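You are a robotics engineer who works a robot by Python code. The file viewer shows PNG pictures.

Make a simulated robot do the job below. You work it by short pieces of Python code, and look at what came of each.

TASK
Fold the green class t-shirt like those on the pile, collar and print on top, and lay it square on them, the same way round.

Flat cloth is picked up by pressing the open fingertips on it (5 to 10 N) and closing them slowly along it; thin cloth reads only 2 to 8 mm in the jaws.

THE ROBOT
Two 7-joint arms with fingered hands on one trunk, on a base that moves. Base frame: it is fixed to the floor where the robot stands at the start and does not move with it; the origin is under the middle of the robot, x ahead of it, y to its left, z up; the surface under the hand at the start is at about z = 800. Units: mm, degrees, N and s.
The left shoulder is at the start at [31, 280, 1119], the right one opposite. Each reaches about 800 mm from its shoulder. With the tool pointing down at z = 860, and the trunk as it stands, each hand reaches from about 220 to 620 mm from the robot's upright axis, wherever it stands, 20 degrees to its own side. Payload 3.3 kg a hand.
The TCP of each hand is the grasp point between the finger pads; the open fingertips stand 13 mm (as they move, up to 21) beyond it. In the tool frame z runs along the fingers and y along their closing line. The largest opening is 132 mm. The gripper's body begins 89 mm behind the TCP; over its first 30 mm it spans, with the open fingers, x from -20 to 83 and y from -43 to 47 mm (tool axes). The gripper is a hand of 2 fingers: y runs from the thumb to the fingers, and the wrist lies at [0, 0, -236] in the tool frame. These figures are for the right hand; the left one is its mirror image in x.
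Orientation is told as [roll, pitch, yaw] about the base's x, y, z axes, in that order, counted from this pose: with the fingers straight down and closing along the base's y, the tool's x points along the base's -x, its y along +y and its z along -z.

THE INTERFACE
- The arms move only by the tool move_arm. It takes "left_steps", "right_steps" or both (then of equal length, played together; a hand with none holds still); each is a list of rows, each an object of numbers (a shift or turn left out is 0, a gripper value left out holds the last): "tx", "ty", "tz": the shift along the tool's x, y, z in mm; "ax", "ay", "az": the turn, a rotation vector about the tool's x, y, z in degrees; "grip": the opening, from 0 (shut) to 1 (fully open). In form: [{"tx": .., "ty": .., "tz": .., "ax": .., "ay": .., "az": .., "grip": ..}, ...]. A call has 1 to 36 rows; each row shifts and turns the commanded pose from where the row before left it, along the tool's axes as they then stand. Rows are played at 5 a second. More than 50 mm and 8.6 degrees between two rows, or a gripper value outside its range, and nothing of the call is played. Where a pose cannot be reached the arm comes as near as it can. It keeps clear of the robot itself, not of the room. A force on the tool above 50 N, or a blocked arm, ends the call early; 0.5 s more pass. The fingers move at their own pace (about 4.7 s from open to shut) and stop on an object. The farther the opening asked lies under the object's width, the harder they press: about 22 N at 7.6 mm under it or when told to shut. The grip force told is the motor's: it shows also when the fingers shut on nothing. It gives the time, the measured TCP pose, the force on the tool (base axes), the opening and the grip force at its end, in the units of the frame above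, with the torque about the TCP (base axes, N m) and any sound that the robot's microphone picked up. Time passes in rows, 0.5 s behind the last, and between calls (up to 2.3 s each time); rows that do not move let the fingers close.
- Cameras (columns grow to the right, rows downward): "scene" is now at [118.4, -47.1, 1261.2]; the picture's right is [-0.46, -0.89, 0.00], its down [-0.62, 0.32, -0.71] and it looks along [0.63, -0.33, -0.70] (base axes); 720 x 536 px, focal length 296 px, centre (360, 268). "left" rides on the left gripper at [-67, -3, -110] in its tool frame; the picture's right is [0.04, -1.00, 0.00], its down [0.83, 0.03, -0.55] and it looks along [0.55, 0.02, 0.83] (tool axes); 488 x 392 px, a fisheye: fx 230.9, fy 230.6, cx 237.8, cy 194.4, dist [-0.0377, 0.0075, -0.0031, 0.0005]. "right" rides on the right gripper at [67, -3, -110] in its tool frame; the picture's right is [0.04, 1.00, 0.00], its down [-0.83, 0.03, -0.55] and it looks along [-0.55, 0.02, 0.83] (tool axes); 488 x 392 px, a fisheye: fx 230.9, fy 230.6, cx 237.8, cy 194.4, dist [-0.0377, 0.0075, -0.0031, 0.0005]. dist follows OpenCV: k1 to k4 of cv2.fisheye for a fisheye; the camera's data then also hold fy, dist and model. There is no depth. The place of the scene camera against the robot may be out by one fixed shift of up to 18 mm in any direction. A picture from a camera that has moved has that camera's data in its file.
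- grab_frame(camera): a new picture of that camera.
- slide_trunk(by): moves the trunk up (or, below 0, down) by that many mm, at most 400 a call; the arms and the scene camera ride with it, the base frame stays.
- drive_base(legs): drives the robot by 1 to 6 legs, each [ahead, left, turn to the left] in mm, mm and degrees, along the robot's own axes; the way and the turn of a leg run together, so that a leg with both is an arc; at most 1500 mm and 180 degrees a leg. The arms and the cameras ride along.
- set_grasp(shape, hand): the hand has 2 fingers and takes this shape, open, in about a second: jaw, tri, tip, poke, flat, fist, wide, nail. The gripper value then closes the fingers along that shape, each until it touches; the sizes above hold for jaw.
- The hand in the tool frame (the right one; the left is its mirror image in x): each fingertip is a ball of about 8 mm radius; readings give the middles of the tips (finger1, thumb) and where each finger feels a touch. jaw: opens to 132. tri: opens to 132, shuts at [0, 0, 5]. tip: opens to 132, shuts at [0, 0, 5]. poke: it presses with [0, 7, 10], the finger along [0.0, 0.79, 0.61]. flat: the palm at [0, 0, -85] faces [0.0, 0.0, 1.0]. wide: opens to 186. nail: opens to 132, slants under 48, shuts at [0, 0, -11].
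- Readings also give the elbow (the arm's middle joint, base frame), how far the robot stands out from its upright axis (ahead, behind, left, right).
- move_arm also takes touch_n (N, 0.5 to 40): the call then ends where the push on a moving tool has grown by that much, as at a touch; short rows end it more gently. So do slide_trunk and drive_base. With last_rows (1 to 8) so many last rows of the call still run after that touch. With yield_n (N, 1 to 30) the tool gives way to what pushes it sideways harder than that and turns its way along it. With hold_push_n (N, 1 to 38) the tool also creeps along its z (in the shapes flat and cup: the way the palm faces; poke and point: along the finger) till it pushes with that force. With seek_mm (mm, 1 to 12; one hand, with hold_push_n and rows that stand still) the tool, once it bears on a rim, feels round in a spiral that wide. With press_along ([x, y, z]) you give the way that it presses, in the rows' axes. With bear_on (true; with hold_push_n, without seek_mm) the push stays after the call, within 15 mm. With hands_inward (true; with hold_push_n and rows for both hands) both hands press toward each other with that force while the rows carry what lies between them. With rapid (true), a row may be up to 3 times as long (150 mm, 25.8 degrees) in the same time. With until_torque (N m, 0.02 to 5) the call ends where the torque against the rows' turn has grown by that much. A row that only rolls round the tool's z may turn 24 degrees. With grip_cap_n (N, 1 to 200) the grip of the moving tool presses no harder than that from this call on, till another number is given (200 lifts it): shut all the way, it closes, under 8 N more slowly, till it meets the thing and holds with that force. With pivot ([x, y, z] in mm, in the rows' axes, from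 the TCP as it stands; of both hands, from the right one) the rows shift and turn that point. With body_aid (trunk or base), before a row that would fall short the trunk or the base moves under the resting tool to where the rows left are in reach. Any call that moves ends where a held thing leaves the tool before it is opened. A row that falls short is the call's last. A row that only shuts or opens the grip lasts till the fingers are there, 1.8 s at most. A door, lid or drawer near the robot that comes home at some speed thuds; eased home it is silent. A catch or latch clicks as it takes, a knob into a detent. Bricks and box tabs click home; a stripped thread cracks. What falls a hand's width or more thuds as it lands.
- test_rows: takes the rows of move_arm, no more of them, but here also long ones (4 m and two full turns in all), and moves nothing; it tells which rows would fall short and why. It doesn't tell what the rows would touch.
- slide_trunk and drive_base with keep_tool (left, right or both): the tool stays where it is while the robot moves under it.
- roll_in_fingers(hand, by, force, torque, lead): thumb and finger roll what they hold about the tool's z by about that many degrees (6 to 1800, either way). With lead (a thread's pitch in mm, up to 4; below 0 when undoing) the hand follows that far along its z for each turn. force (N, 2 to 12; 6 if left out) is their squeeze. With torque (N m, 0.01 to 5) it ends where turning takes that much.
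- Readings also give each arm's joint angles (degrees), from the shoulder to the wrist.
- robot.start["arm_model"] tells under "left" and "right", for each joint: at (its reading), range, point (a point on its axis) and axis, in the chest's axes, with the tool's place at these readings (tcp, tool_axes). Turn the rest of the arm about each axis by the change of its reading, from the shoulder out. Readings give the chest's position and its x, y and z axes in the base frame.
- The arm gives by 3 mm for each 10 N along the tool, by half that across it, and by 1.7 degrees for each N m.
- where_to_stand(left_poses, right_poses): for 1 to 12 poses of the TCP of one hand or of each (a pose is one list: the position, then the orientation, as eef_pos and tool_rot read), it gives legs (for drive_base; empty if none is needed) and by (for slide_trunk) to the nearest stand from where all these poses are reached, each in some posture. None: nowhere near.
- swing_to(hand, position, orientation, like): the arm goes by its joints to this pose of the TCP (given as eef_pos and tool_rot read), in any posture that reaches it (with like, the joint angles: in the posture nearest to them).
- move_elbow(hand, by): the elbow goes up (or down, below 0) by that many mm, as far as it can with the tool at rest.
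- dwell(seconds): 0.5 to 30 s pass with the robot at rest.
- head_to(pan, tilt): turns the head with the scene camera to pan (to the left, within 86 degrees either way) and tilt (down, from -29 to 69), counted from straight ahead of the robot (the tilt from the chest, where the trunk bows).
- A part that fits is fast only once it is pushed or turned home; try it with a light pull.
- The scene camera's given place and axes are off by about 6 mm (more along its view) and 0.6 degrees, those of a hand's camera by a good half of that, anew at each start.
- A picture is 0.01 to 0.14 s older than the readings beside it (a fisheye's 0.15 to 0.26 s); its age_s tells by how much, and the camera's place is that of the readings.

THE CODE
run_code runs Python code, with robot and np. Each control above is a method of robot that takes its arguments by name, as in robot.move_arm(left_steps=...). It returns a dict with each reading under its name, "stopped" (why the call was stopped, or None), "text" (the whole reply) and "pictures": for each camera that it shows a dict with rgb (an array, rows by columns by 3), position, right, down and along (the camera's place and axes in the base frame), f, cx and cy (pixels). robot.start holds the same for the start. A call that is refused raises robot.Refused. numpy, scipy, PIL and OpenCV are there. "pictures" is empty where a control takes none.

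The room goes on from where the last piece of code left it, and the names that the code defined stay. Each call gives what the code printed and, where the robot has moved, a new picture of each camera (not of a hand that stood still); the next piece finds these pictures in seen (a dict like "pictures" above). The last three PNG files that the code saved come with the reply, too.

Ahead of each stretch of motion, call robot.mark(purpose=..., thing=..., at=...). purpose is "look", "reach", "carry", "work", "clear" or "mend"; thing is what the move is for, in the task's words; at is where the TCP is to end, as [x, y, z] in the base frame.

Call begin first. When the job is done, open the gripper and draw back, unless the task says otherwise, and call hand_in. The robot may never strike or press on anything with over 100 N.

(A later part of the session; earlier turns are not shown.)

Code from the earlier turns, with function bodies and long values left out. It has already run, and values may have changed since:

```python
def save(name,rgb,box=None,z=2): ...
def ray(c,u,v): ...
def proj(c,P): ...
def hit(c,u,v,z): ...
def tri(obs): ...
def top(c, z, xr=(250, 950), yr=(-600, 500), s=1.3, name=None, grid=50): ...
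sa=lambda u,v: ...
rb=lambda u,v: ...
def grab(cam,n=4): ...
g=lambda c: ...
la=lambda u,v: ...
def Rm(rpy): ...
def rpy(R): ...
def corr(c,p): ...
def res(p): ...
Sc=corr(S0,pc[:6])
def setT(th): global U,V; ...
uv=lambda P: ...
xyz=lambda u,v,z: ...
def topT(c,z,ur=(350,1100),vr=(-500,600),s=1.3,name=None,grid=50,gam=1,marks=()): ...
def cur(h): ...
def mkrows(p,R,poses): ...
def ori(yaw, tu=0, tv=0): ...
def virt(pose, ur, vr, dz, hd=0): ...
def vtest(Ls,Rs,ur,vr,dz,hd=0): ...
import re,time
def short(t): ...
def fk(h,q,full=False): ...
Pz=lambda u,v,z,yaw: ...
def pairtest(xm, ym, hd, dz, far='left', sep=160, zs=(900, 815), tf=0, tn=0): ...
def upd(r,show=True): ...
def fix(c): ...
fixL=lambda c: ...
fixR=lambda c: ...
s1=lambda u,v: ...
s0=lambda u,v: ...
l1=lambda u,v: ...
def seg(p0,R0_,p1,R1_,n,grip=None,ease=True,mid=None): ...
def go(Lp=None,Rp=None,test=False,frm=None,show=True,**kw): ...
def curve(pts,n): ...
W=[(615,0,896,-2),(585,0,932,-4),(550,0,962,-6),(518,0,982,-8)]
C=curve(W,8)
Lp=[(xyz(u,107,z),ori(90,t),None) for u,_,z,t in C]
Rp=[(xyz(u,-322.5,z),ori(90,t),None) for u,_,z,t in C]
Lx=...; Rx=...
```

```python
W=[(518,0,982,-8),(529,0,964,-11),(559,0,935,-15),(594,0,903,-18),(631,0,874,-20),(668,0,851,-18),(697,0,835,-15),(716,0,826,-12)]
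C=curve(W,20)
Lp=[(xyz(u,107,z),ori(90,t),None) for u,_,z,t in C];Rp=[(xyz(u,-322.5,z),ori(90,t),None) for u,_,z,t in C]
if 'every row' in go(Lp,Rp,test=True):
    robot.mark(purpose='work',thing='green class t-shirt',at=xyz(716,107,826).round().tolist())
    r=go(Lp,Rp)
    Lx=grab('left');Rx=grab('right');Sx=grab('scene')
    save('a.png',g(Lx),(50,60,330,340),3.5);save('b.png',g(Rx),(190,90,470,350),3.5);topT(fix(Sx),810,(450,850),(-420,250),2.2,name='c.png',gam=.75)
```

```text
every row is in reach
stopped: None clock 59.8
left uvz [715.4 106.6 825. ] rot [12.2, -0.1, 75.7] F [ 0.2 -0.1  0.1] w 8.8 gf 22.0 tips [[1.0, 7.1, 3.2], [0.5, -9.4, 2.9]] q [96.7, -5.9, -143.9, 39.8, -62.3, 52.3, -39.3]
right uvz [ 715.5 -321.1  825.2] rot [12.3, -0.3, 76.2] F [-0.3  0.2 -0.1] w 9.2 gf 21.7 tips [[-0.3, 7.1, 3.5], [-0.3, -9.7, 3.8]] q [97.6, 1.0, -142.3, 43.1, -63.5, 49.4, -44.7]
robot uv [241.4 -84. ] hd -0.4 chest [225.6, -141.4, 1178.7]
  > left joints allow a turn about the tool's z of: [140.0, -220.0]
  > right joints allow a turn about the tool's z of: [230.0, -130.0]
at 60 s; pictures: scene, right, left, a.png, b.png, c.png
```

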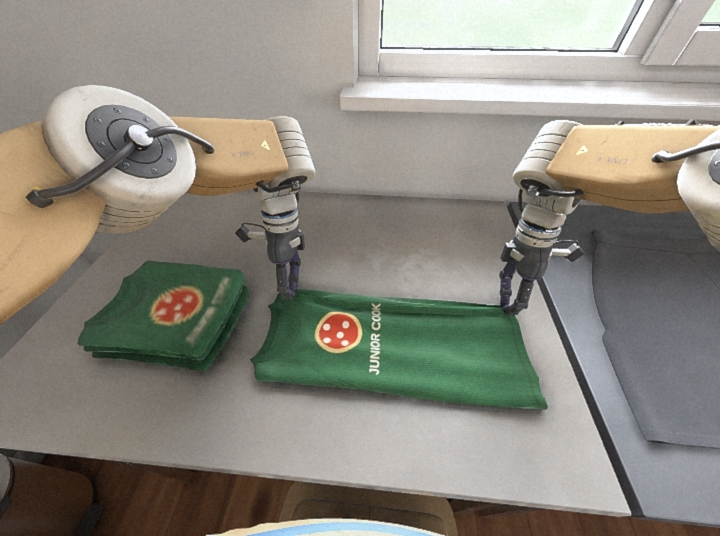

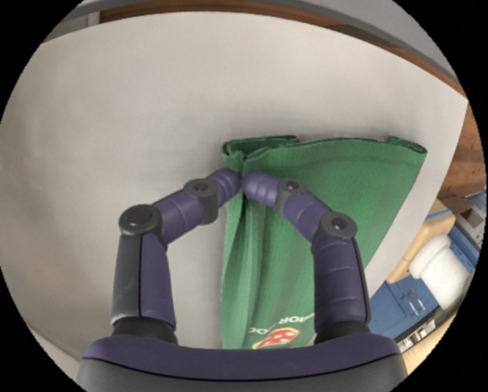

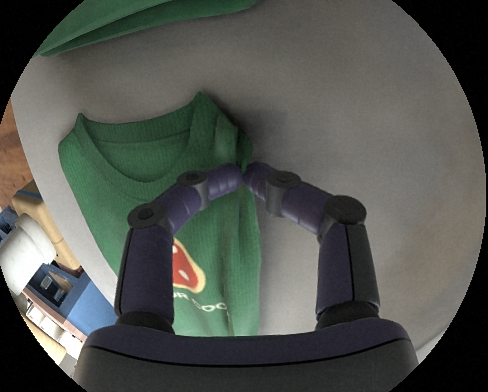

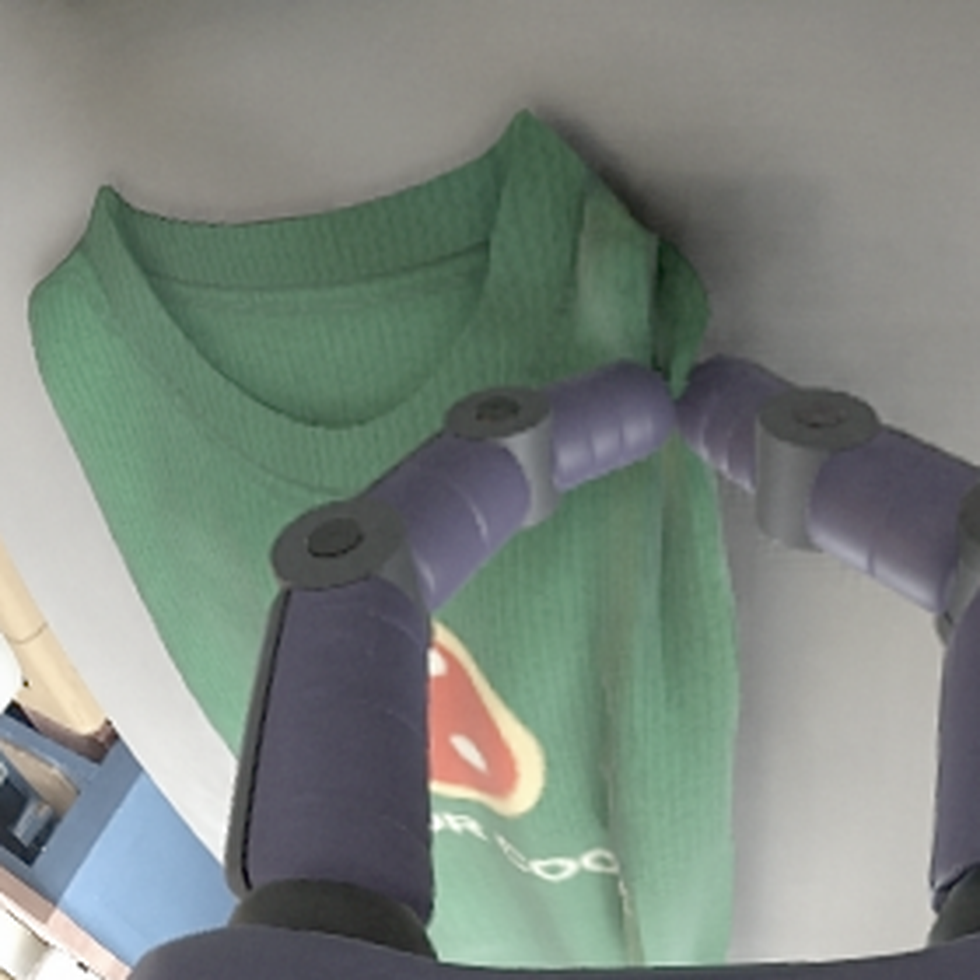

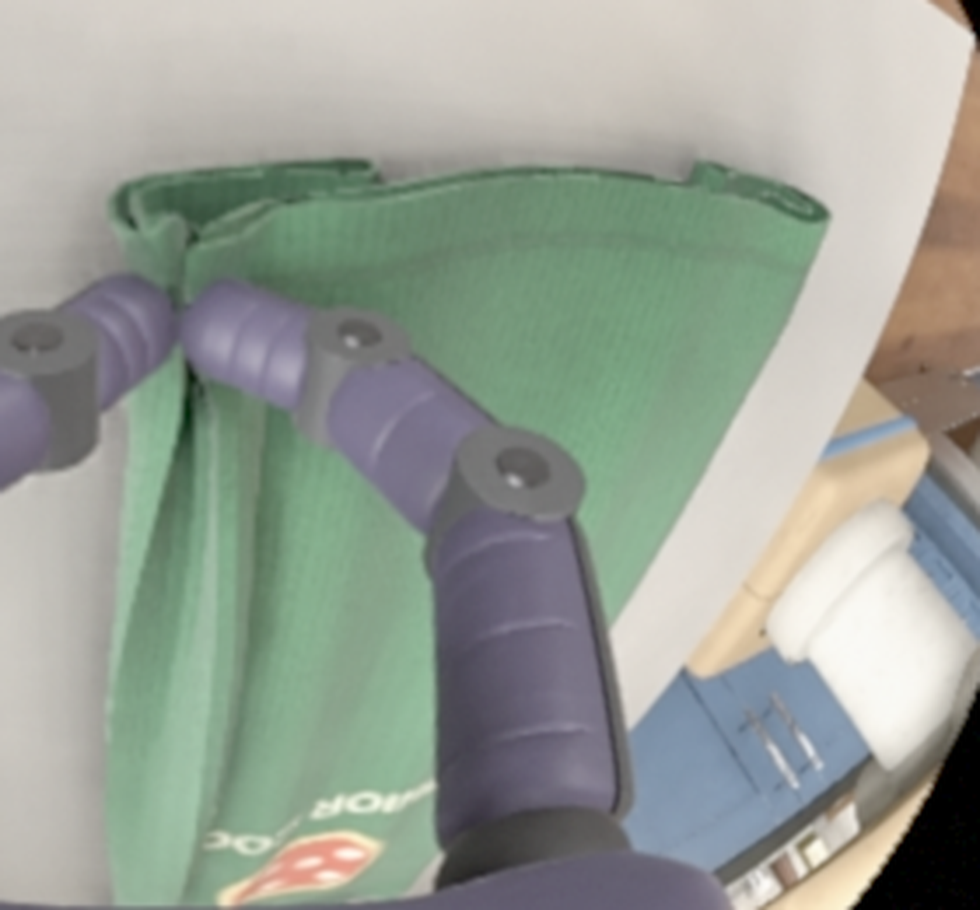

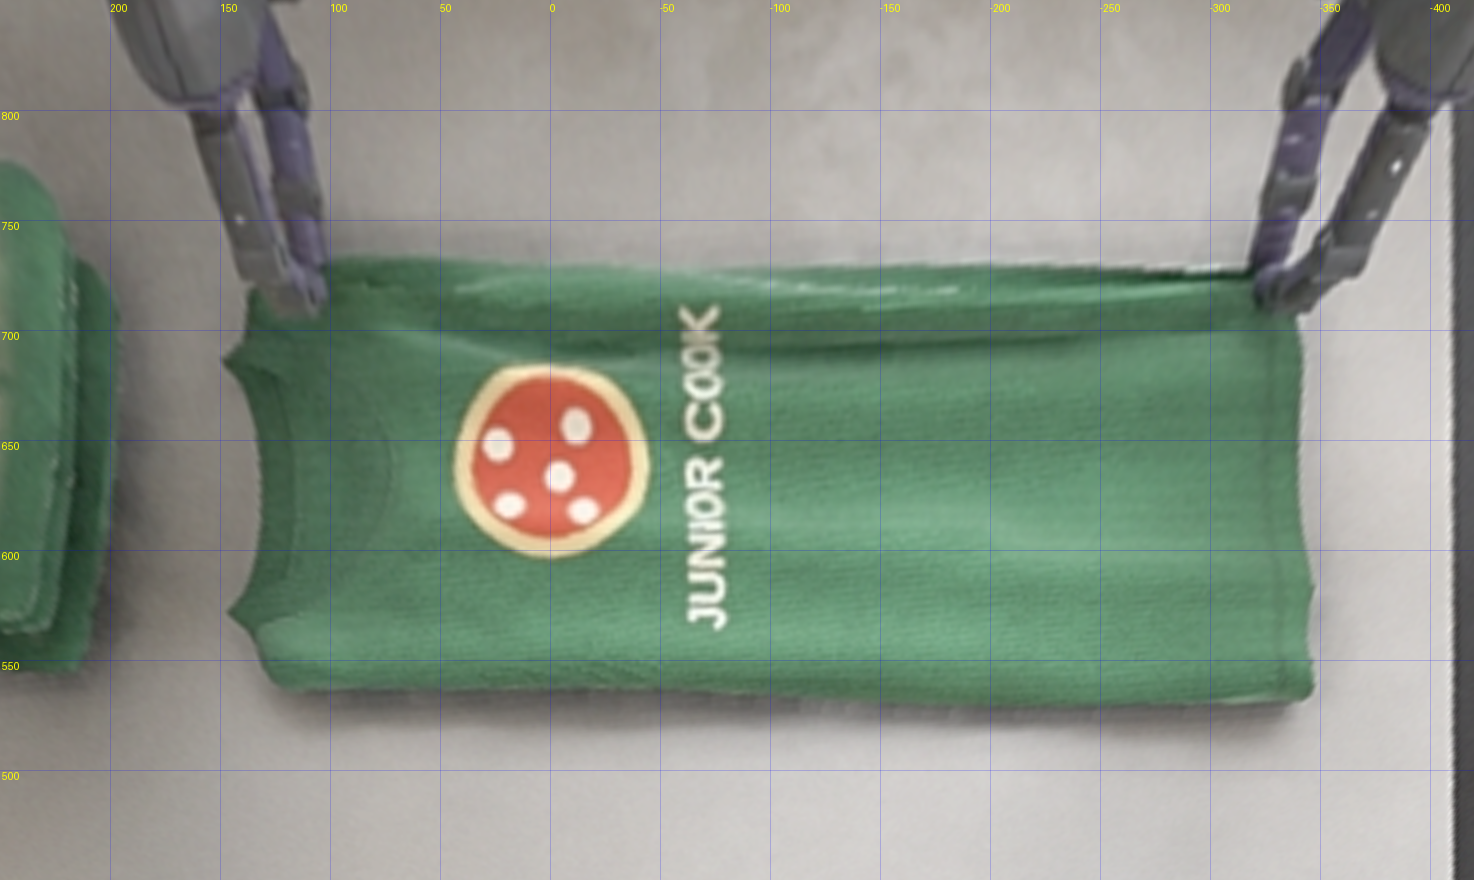

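```python
W=[(717,824,-11.5,18),(720,823,-10.5,24),(724,823,-9.5,30),(728,823,-8.5,36),(732,823,-7.5,42),(736,824,-6.5,46),(740,828,-5,46),(742,839,-3,46),(738,858,-1,46),(724,880,0,46),(705,895,0,46)]
Lp=[(xyz(u,107,z),ori(90,t),w/132) for u,z,t,w in W];Rp=[(xyz(u,-322,z),ori(90,t),w/132) for u,z,t,w in W]
if 'every row' in go(Lp,Rp,test=True):
    robot.mark(purpose='clear',thing='green class t-shirt',at=xyz(705,107,895).round().tolist())
    r=go(Lp,Rp)
    Lx=grab('left');Rx=grab('right');Sx=grab('scene')
    save('a.png',g(Lx),(80,60,330,340),3.5);save('b.png',g(Rx),(170,80,440,350),3.5);topT(fix(Sx),812,(450,850),(-420,250),2.2,name='c.png',gam=.75)
```

```text
every row is in reach
stopped: None clock 63.2
left uvz [703.8 106.6 895.4] rot [0.1, 0.0, 76.0] F [ 0.2 -0.   0.1] w 45.7 gf 0.2 tips [[0.1, 29.8, 5.5], [-0.5, -30.8, 5.4]] q [109.0, 13.5, -117.6, 77.5, -70.5, 21.2, -26.3]
right uvz [ 704.5 -321.8  894.8] rot [-0.1, 0.3, 75.9] F [-0.2  0.1  0.1] w 45.0 gf 0.1 tips [[-0.2, 30.5, 5.5], [-0.1, -30.4, 6.3]] q [109.1, 20.6, -117.8, 79.7, -71.7, 19.3, -31.8]
robot uv [241.4 -84. ] hd -0.4 chest [225.4, -141.3, 1178.1]
  > left joints allow a turn about the tool's z of: [160.0, -200.0]
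  > right joints allow a turn about the tool's z of: [210.0, -150.0]
at 63 s; pictures: scene, right, left, a.png, b.png, c.png
```

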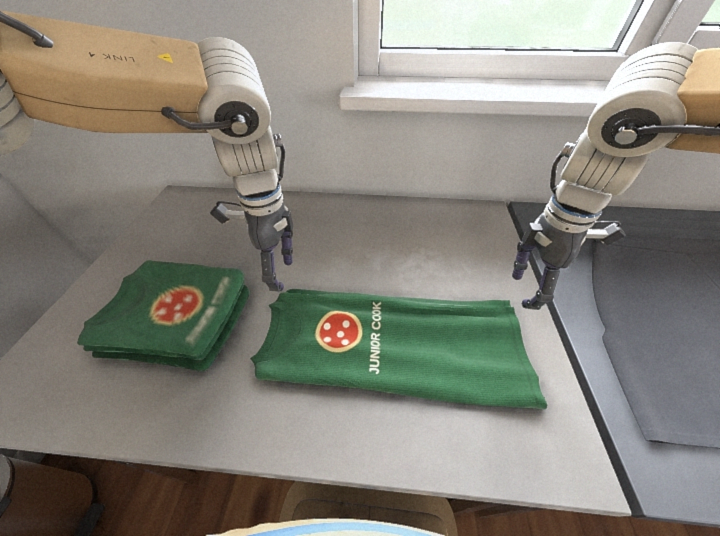

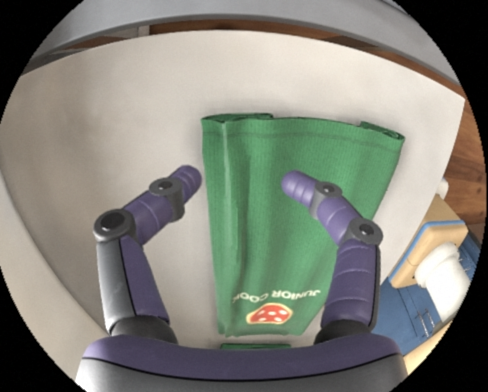

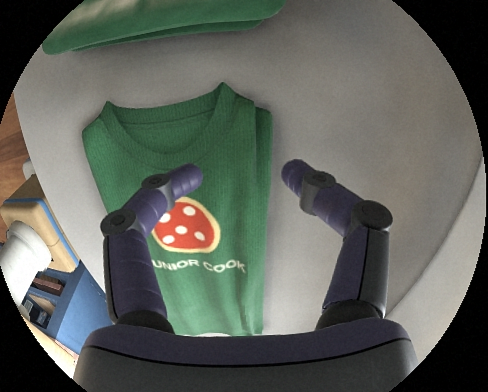

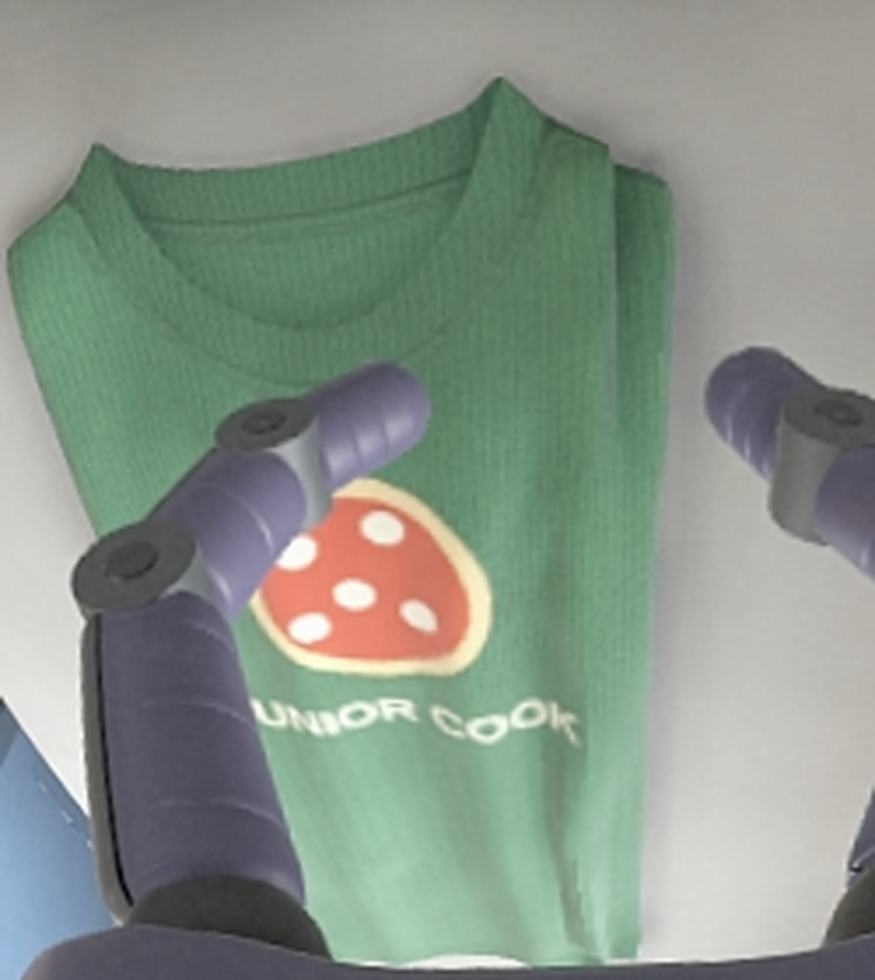

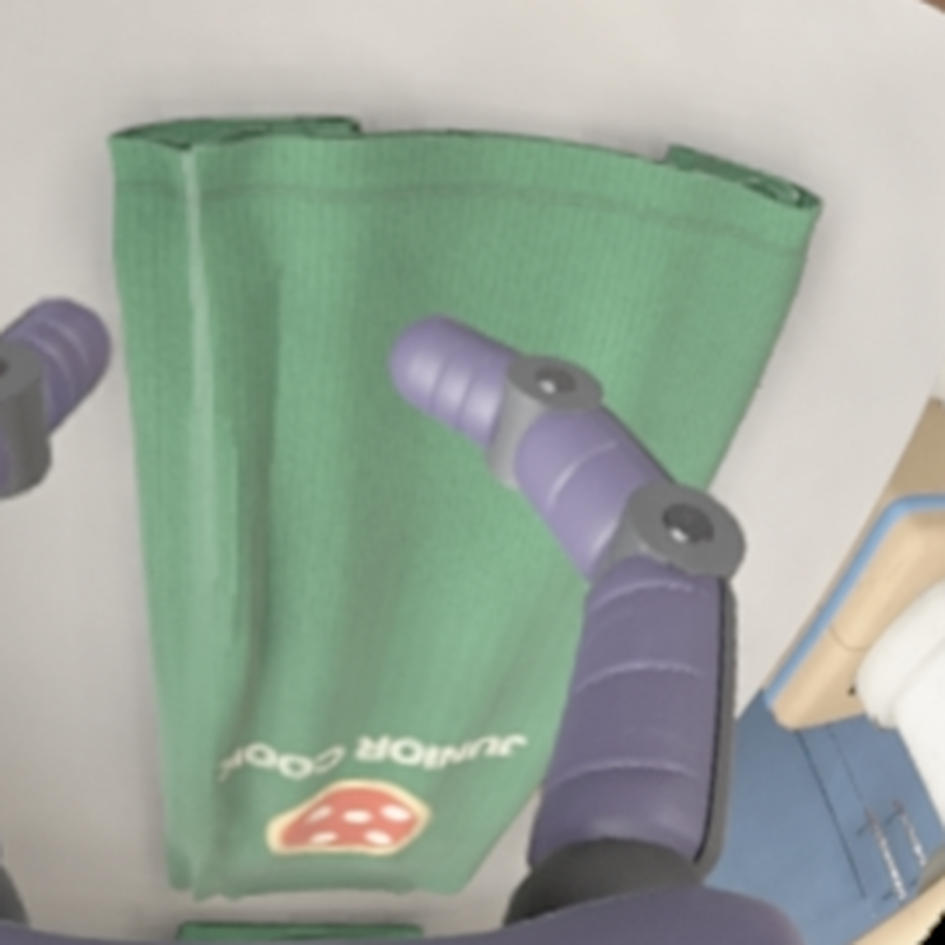

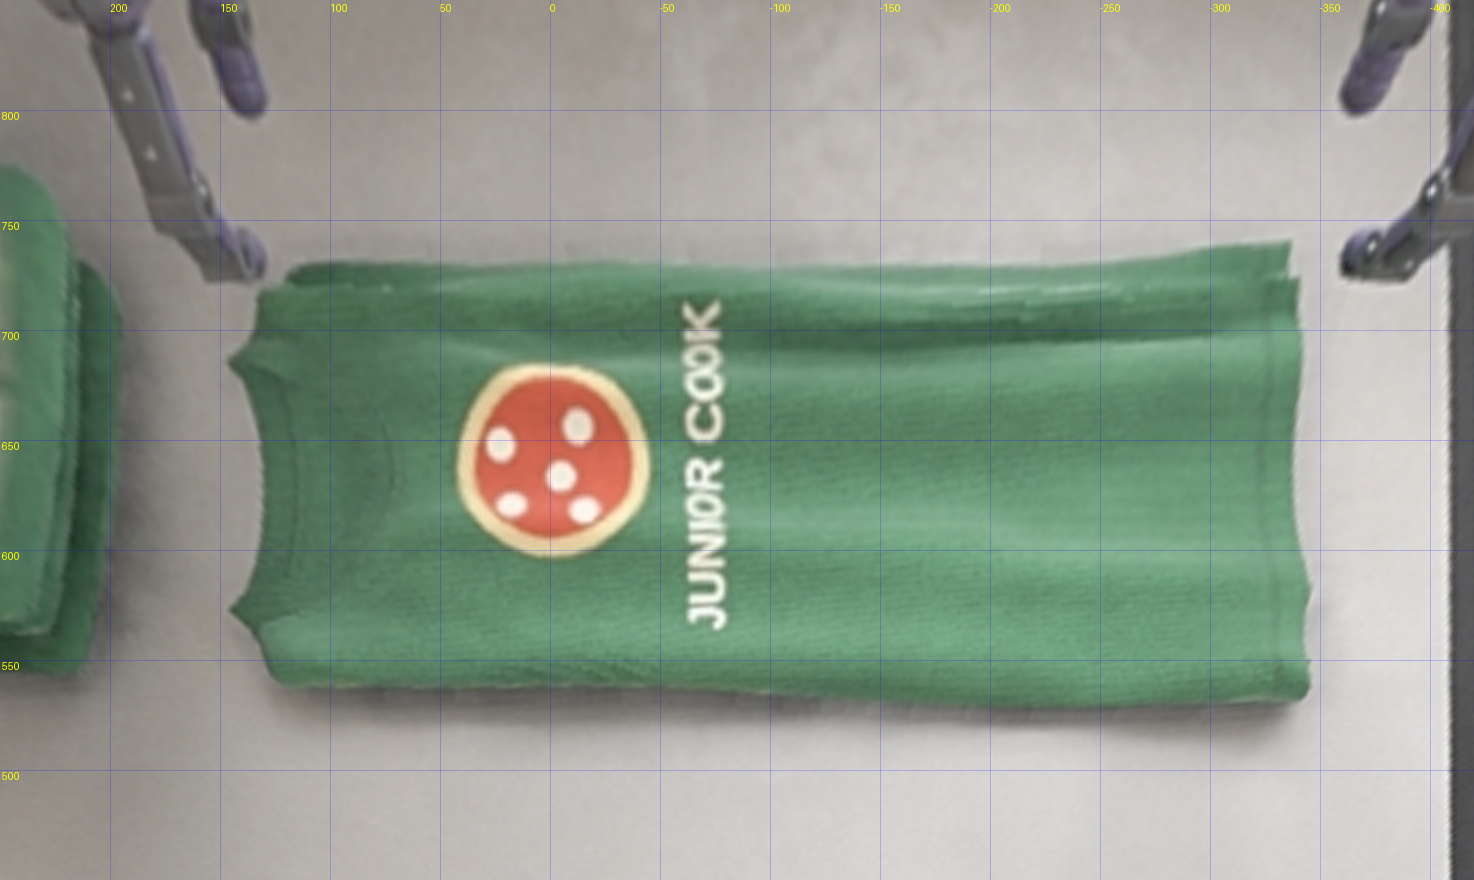

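```python
for p in[(503,490),(518,511),(541,505)]:
    print('leg',uv(hit(Sc,280+p[0]/3.4,280+p[1]/3.4,0)).round(0))
def vt(Ls,Rs,ur,vr,dz,hd):
    return short(vtest(Ls,Rs,ur,vr,dz,hd))
def pinchseq(tn,tf,un=554,uf=711):
    Ls=[(xyz(600,50,920),ori(135)),(xyz(un,-106,880),ori(180,tn)),(xyz(un,-106,815),ori(180,tn)),(xyz(un,-106,950),ori(180,tn)),(xyz(un,-106,1100),ori(180,tn))]
    Rs=[(xyz(700,-230,920),ori(135)),(xyz(uf,-106,880),ori(180,tf)),(xyz(uf,-106,815),ori(180,tf)),(xyz(uf,-106,950),ori(180,tf)),(xyz(uf,-106,1100),ori(180,tf))]
    return Ls,Rs
t0=time.time()
for ur,vr,hd,dz,tn,tf in[(241,-84,0,0,5,10),(265,-100,5,0,0,5),(265,-115,10,0,0,0),(265,-115,10,0,5,8),(265,-125,12,0,0,0),(265,-125,12,60,0,0),(265,-115,10,-80,0,0)]:
    print(ur,vr,hd,dz,tn,tf,vt(*pinchseq(tn,tf),ur,vr,dz,hd),round(time.time()-t0))
```

```text
leg [ 459. -363.    0.]
leg [ 435. -371.    0.]
leg [ 435. -399.    0.]
241 -84 0 0 5 10 left hand would fall short: row 5 (row 5: the arm would meet the robot's body; short by 108.0 mm and 0.0 degrees | right hand would fall short: row 5 (row 5: the arm would meet the robot's body; short by 100.0 mm and 0.0 degrees; the last pose is in reach with the trunk moved by 100.0 mm; with body_aid the robot looks for a place from which the rows are in reach) 3
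265 -100 5 0 0 5 left hand would fall short: row 2, 3, 4, 5 (row 2: the arm would meet the robot's body; short by 9.0 mm and 3.0 degrees 5
265 -115 10 0 0 0 left hand would fall short: row 2, 3, 4, 5 (row 2: the arm would meet the robot's body; short by 19.0 mm and 5.0 degrees 7
265 -115 10 0 5 8 left hand would fall short: row 2, 3, 4, 5 (row 2: the arm would meet the robot's body; short by 19.0 mm and 5.0 degrees 8
265 -125 12 0 0 0 left hand would fall short: row 2, 3, 4, 5 (row 2: the arm would meet the robot's body; short by 19.0 mm and 5.0 degrees 10
265 -125 12 60 0 0 left hand would fall short: row 2, 3, 4, 5 (row 2: the arm would meet the robot's body; short by 19.0 mm and 5.0 degrees; the last pose is in reach with the trunk moved by -50.0 mm; with body_aid the robot looks for a place from which the rows are in reach) 11
265 -115 10 -80 0 0 left hand would fall short: row 2, 3, 4, 5 (row 2: the arm would meet the robot's body; short by 19.0 mm and 5.0 degrees; the last pose is in reach with the trunk moved by -50.0 mm; with body_aid the robot looks for a place from which the rows are in reach) | right hand would fall short: row 5 (row 5: joint 3 at its end ; short by 47.0 mm and 0.0 degrees 14
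at 63 s; pictures: scene
```

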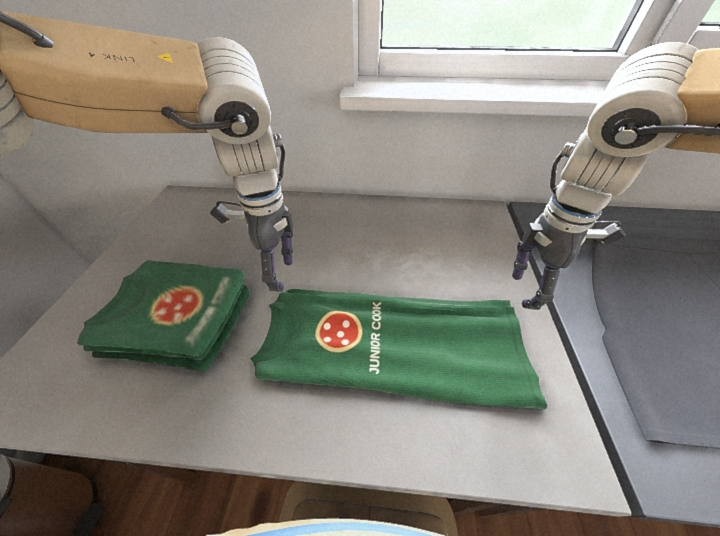

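```python
def layseq(tR0,tR1,tL0,tL1,tn,tf,v0=458,v1=220):
    Ls=[];Rs=[]
    for f,z in[(0,1100),(.03,1075),(.4,985),(.75,910),(1,877),(1.09,876),(1.12,930)]:
        v=v0+(v1-v0)*f;ff=min(f,1);k=max(0,f-1)*60
        Ls.append((xyz(570,v,z),ori(180,tn,tL0+(tL1-tL0)*ff-k)));Rs.append((xyz(725,v,z),ori(180,tf,tR0+(tR1-tR0)*ff)))
    return Ls,Rs
def fulltest(lay,ur,vr,dz,hd):
    Lp,Rp=pinchseq(5,10)
    Ls=[(p,q,None) for p,q in Lp[:4]]+[virt(p,ur,vr,dz,hd) for p in lay[0]];Rs=[(p,q,None) for p,q in Rp[:4]]+[virt(p,ur,vr,dz,hd) for p in lay[1]]
    return short(robot.test_rows(left_steps=mkrows(*cur('left'),Ls),right_steps=mkrows(*cur('right'),Rs))['text'])
t0=time.time()
for a,b in[((55,25,20,0,10,15),(262,130,100,22)),((55,25,20,0,10,15),(262,100,100,30)),((50,25,20,5,15,20),(262,50,100,40)),((45,25,20,10,18,22),(262,0,100,48)),((65,25,20,0,5,10),(262,200,100,10))]:
    print(a,b,fulltest(layseq(*a),*b),round(time.time()-t0))
```

```text
(55, 25, 20, 0, 10, 15) (262, 130, 100, 22) left hand would fall short: row 9 (row 9: the arm would meet the robot's body; short by 9.0 mm and 1.0 degrees 2
(55, 25, 20, 0, 10, 15) (262, 100, 100, 30) left hand would fall short: row 9 (row 9: the arm would meet the robot's body; short by 31.0 mm and 2.0 degrees 5
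(50, 25, 20, 5, 15, 20) (262, 50, 100, 40) left hand would fall short: row 9, 10, 11 (row 9: the arm would meet the robot's body; short by 65.0 mm and 4.0 degrees; the last pose is in reach with the trunk moved by -250.0 mm; with body_aid the robot looks for a place from which the rows are in reach) 7
(45, 25, 20, 10, 18, 22) (262, 0, 100, 48) left hand would fall short: row 8, 9, 10, 11 (row 8: the arm would meet the robot's body; short by 12.0 mm and 0.0 degrees; the last pose is in reach with the trunk moved by -250.0 mm; with body_aid the robot looks for a place from which the rows are in reach) 9
(65, 25, 20, 0, 5, 10) (262, 200, 100, 10) left hand would fall short: row 9 (row 9: the arm would meet the robot's body; short by 57.0 mm and 4.0 degrees 12
at 63 s; pictures: scene
```

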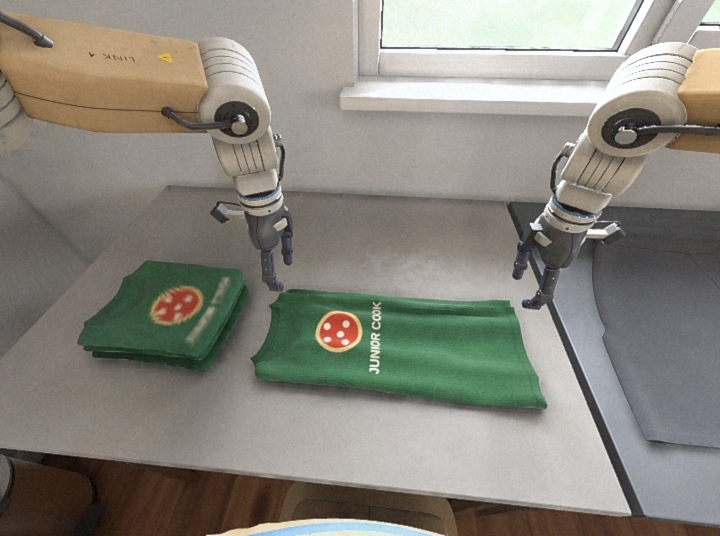

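```python
t0=time.time()
for a,b in[((55,25,20,5,10,15),(262,90,100,22)),((50,25,20,8,8,15),(262,80,100,20)),((55,25,20,5,5,12),(262,130,100,12)),((60,25,20,0,5,12),(255,190,100,0)),((55,25,20,5,5,12),(255,175,100,0)),((55,25,20,5,5,12),(255,175,40,0))]:
    print(a,b,fulltest(layseq(*a),*b),round(time.time()-t0))
```

```text
(55, 25, 20, 5, 10, 15) (262, 90, 100, 22) every row is in reach 2
(50, 25, 20, 8, 8, 15) (262, 80, 100, 20) right hand would fall short: row 5, 6 (row 5: the arm would meet the robot's body; short by 21.0 mm and 5.0 degrees 5
(55, 25, 20, 5, 5, 12) (262, 130, 100, 12) every row is in reach 6
(60, 25, 20, 0, 5, 12) (255, 190, 100, 0) right hand would fall short: row 5 (row 5: the arm would meet the robot's body; short by 4.0 mm and 1.0 degrees 8
(55, 25, 20, 5, 5, 12) (255, 175, 100, 0) right hand would fall short: row 5, 6, 7 (row 5: the arm would meet the robot's body; short by 89.0 mm and 16.0 degrees 11
(55, 25, 20, 5, 5, 12) (255, 175, 40, 0) right hand would fall short: row 5, 6, 7 (row 5: the arm would meet the robot's body; short by 118.0 mm and 20.0 degrees 14
at 63 s; pictures: scene
```

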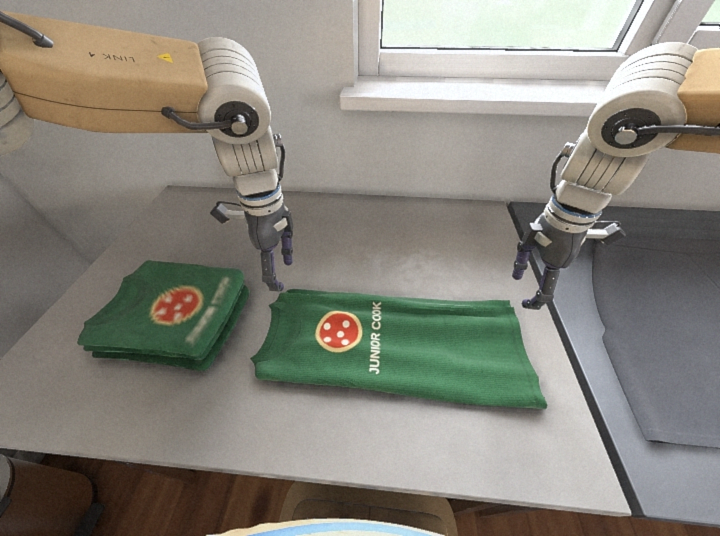

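```python
G=56/132
Lp=seg(*cur('left'),xyz(553,-106,855),ori(180,5),14,G,mid=xyz(560,30,905));Rp=seg(*cur('right'),xyz(706,-106,855),ori(180,10),14,G,mid=xyz(708,-230,905))
if 'every row' in go(Lp,Rp,test=True):
    robot.mark(purpose='reach',thing='green class t-shirt',at=xyz(553,-106,817).round().tolist())
    r=go(Lp,Rp)
    Lx=grab('left');Rx=grab('right');Sx=grab('scene')
    mk=[(553,-106-36),(553,-106+36),(709,-106-36),(709,-106+36)]
    topT(fixL(Lx),814,(490,780),(-300,100),3,name='a.png',gam=.7,grid=25,marks=mk);topT(fixR(Rx),814,(490,780),(-300,100),3,name='b.png',gam=.7,grid=25,marks=mk)
```

```text
every row is in reach
stopped: None clock 67.1
left uvz [ 554.9 -106.3  855.6] rot [0.0, 5.0, 166.4] F [-0.1 -0.   0. ] w 55.8 gf 0.0 tips [[0.6, 35.4, 5.4], [0.1, -36.4, 3.9]] q [101.8, -16.8, -105.2, 89.6, -73.4, 4.7, 107.1]
right uvz [ 706.4 -106.3  855.5] rot [-0.3, 9.8, 165.8] F [-0.1  0.2  0.2] w 54.7 gf 0.1 tips [[0.4, 35.8, 5.2], [0.5, -35.6, 5.4]] q [105.1, -14.5, -123.3, 64.8, -59.4, 16.9, -97.0]
robot uv [241.4 -84. ] hd -0.4 chest [224.6, -141.1, 1178.1]
  > left joints allow a turn about the tool's z of: [0.0, -70.0]
  > right joints allow a turn about the tool's z of: [290.0, -30.0]
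at 67 s; pictures: scene, right, left, a.png, b.png
```

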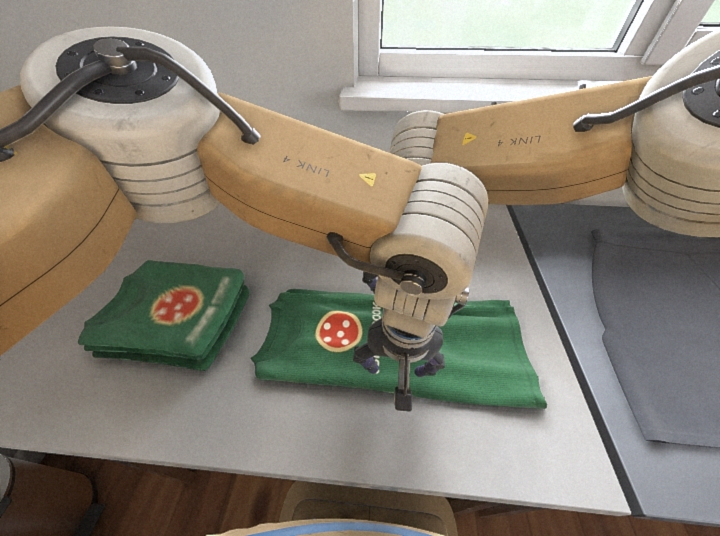

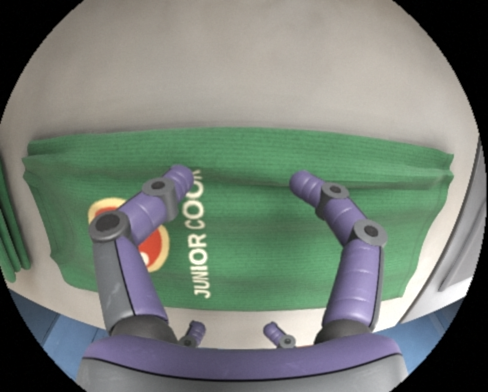

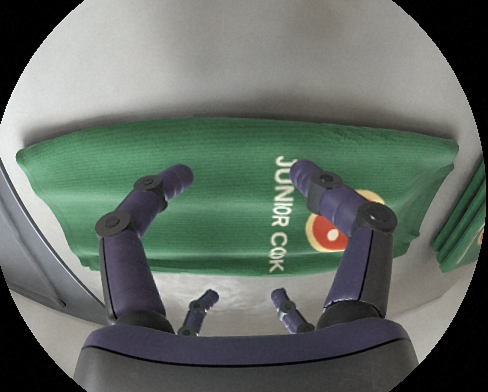

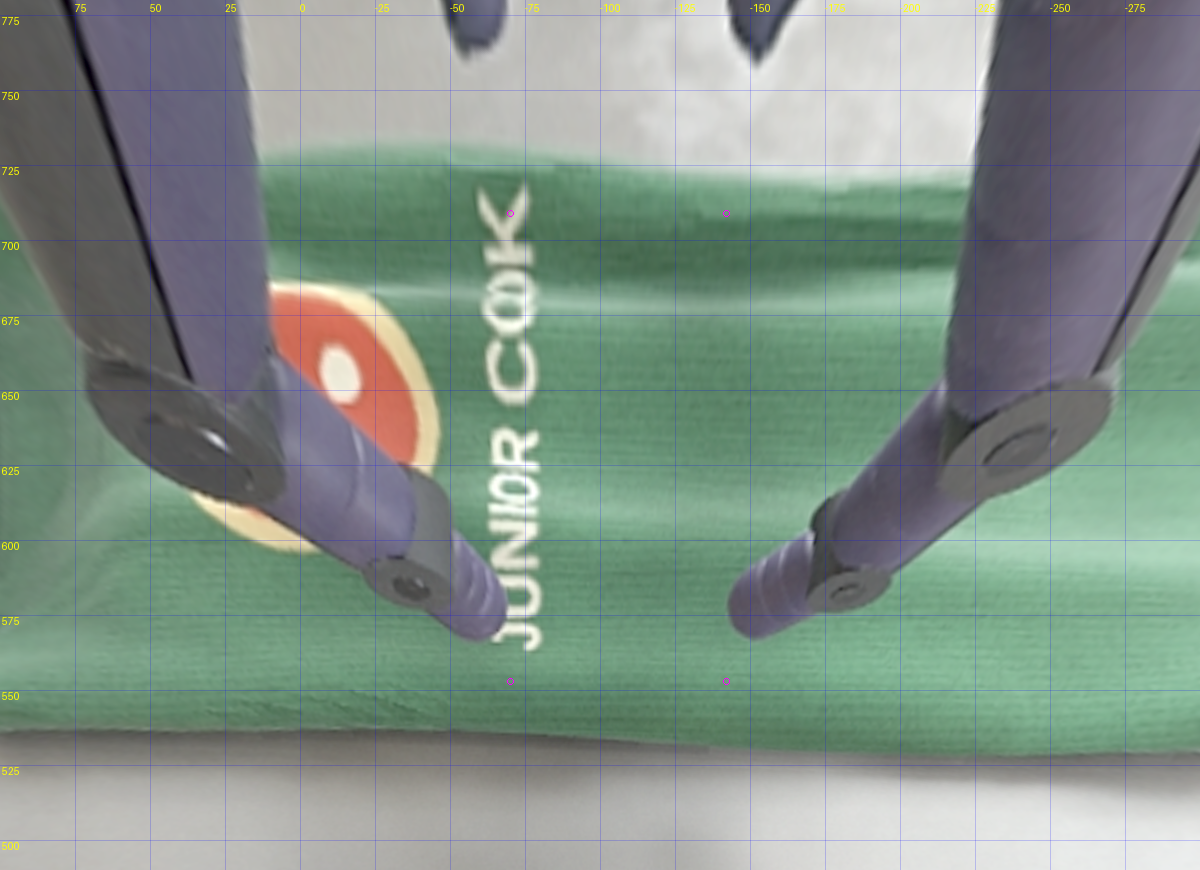

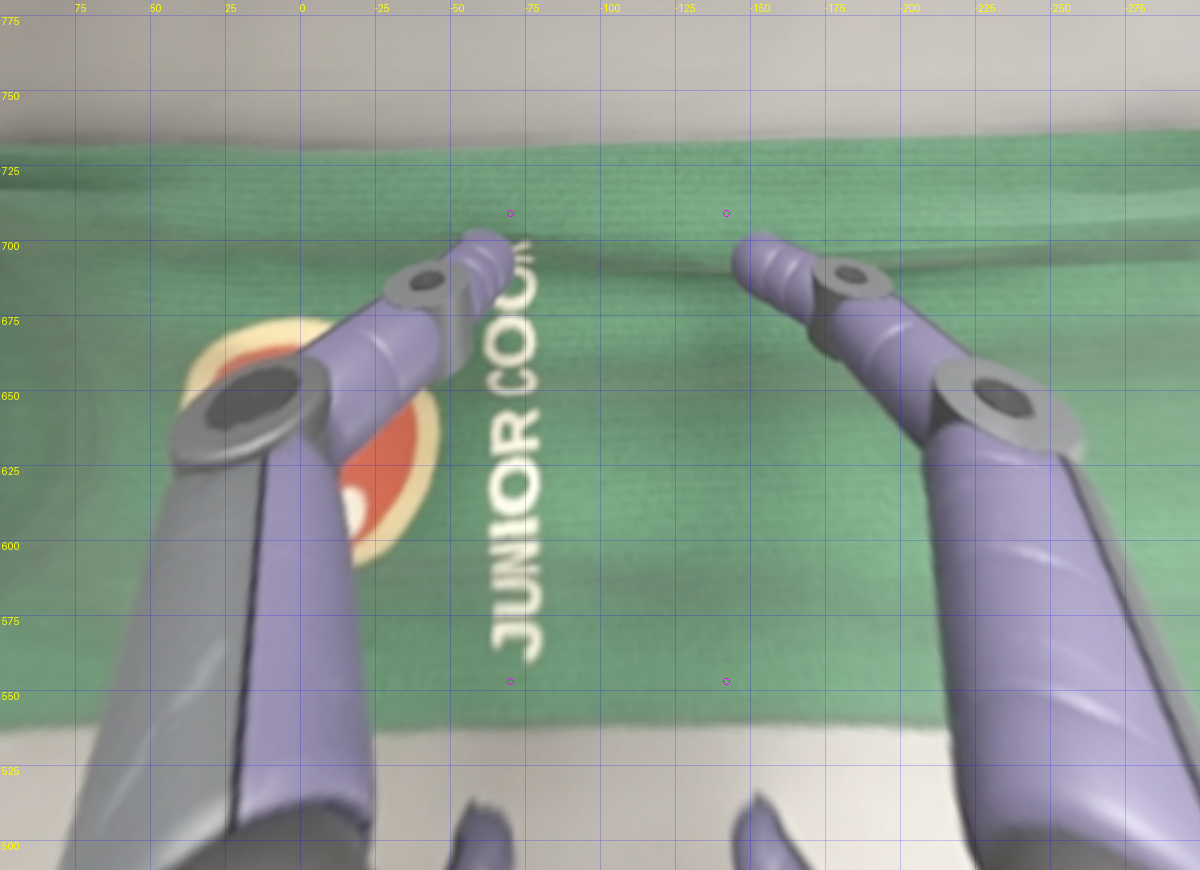

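```python
Lp=seg(*cur('left'),xyz(555,-106,828),ori(180,5),4);Rp=seg(*cur('right'),xyz(706,-106,828),ori(180,10),4)
if 'every row' in go(Lp,Rp,test=True):
    r=go(Lp,Rp,show=False)
    r=upd(robot.move_arm(left_steps=[{}]*8,right_steps=[{}]*8,hold_push_n=8))
    robot.mark(purpose='work',thing='green class t-shirt',at=xyz(555,-106,817).round().tolist())
    if min(r['left_contact_force'][2],r['right_contact_force'][2])>5:
        rows=[{'grip':w/132} for w in(52,48,44,40,36,32,28,24,20,16,0)]+[{'grip':0}]*2
        r=upd(robot.move_arm(left_steps=rows,right_steps=rows,hold_push_n=8))
    Lx=grab('left');Rx=grab('right');Sx=grab('scene')
    save('a.png',g(Lx),(120,100,370,330),4);save('b.png',g(Rx),(120,100,370,330),4)
```

```text
every row is in reach
stopped: None clock 70.4
left uvz [ 555.8 -106.5  817. ] rot [0.1, 5.1, 165.9] F [-0.1 -0.8  8.9] w 55.4 gf 0.0 tips [[0.5, 34.1, 5.3], [0.0, -36.2, 4.4]] q [95.6, -17.5, -108.4, 86.0, -71.9, -0.1, 103.7]
right uvz [ 708.4 -106.3  816.6] rot [0.1, 10.2, 165.9] F [-1.4 -0.   7.4] w 55.4 gf 0.0 tips [[0.4, 35.8, 5.2], [0.5, -35.6, 5.4]] q [98.2, -15.9, -123.9, 59.1, -59.4, 12.7, -100.3]
robot uv [241.4 -84. ] hd -0.4 chest [223.2, -140.8, 1177.6]
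  > left_mean force: [0.03, -0.36, 3.52]
  > right_mean force: [-0.48, 0.11, 3.11]
  > left joints allow a turn about the tool's z of: [0.0, -60.0]
  > right joints allow a turn about the tool's z of: [300.0, -20.0]
stopped: None clock 77.0
left uvz [ 556.6 -106.   816.8] rot [0.0, 5.1, 165.9] F [0.4 0.5 6.8] w 5.9 gf 21.8 tips [[0.1, 8.8, 4.3], [0.6, -9.1, 4.8]] q [95.5, -17.6, -108.3, 85.8, -72.1, -0.1, 103.6]
right uvz [ 708.9 -105.9  816.6] rot [0.0, 10.4, 165.9] F [0.1 1.1 6.9] w 6.7 gf 21.6 tips [[0.5, 9.2, 3.8], [-0.3, -10.6, 4.7]] q [98.3, -15.7, -123.8, 59.5, -59.3, 12.4, -100.2]
robot uv [241.5 -84. ] hd -0.4 chest [223.8, -140.5, 1177.5]
  > left_mean force: [0.2, 0.38, 7.93]
  > right_mean force: [-0.36, 0.46, 7.97]
  > left joints allow a turn about the tool's z of: [0.0, -60.0]
  > right joints allow a turn about the tool's z of: [300.0, -20.0]
at 77 s; pictures: scene, right, left, a.png, b.png
```

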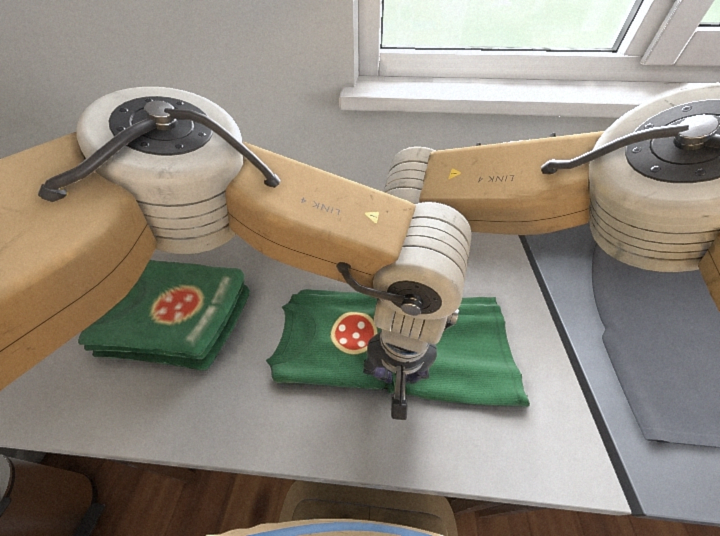

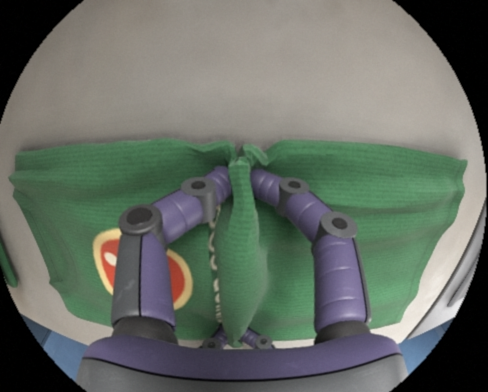

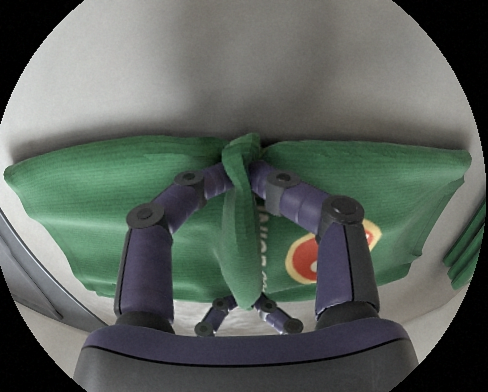

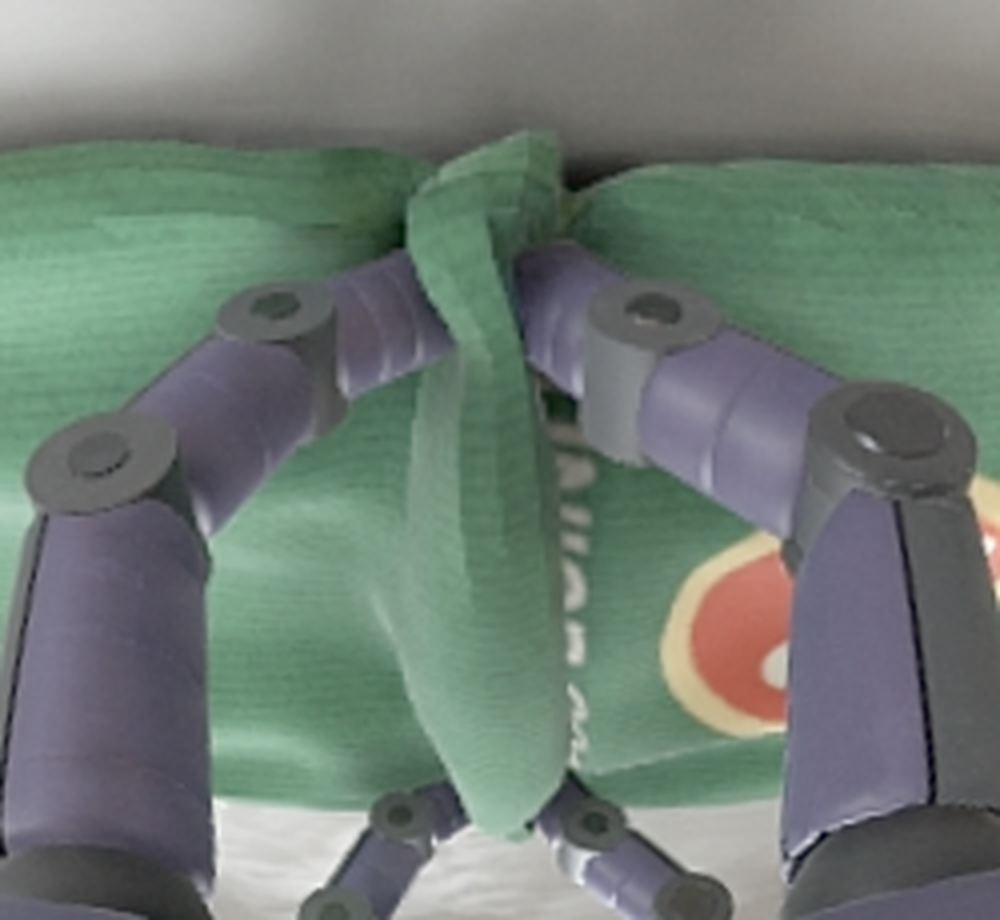

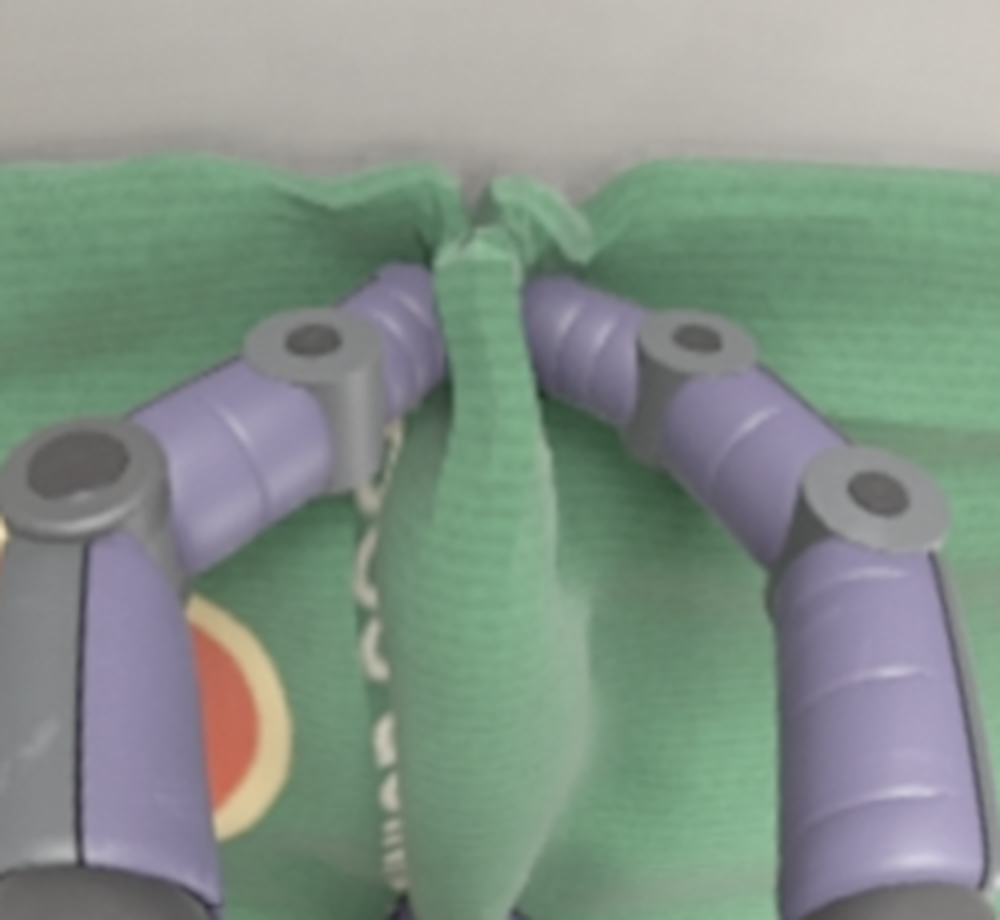

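```python
robot.mark(purpose='work',thing='green class t-shirt',at=xyz(556,-106,1060).round().tolist())
r=upd(robot.slide_trunk(by=100))
Lx=grab('left');Rx=grab('right')
save('a.png',g(Lx),(80,60,410,330),3.5);save('b.png',g(Rx),(80,60,410,330),3.5)
```

```text
stopped: None clock 79.0
left uvz [ 556.7 -105.7  913.6] rot [0.0, 5.0, 165.9] F [ 0.4  0.1 -0.2] w 5.2 gf 21.7 tips [[-0.8, 10.3, 2.9], [0.6, -9.1, 4.8]] q [94.0, -17.6, -109.0, 84.7, -71.4, 0.0, 102.6]
right uvz [ 708.7 -106.2  913.1] rot [0.2, 10.2, 166.0] F [-0.   0.1 -0.2] w 6.5 gf 22.1 tips [[0.5, 9.2, 3.8], [-0.3, -10.6, 4.7]] q [96.5, -16.7, -125.3, 57.3, -58.5, 13.8, -100.8]
robot uv [241.4 -84. ] hd -0.4 chest [220.7, -140.1, 1277.9]
at 79 s; pictures: scene, right, left, a.png, b.png
```

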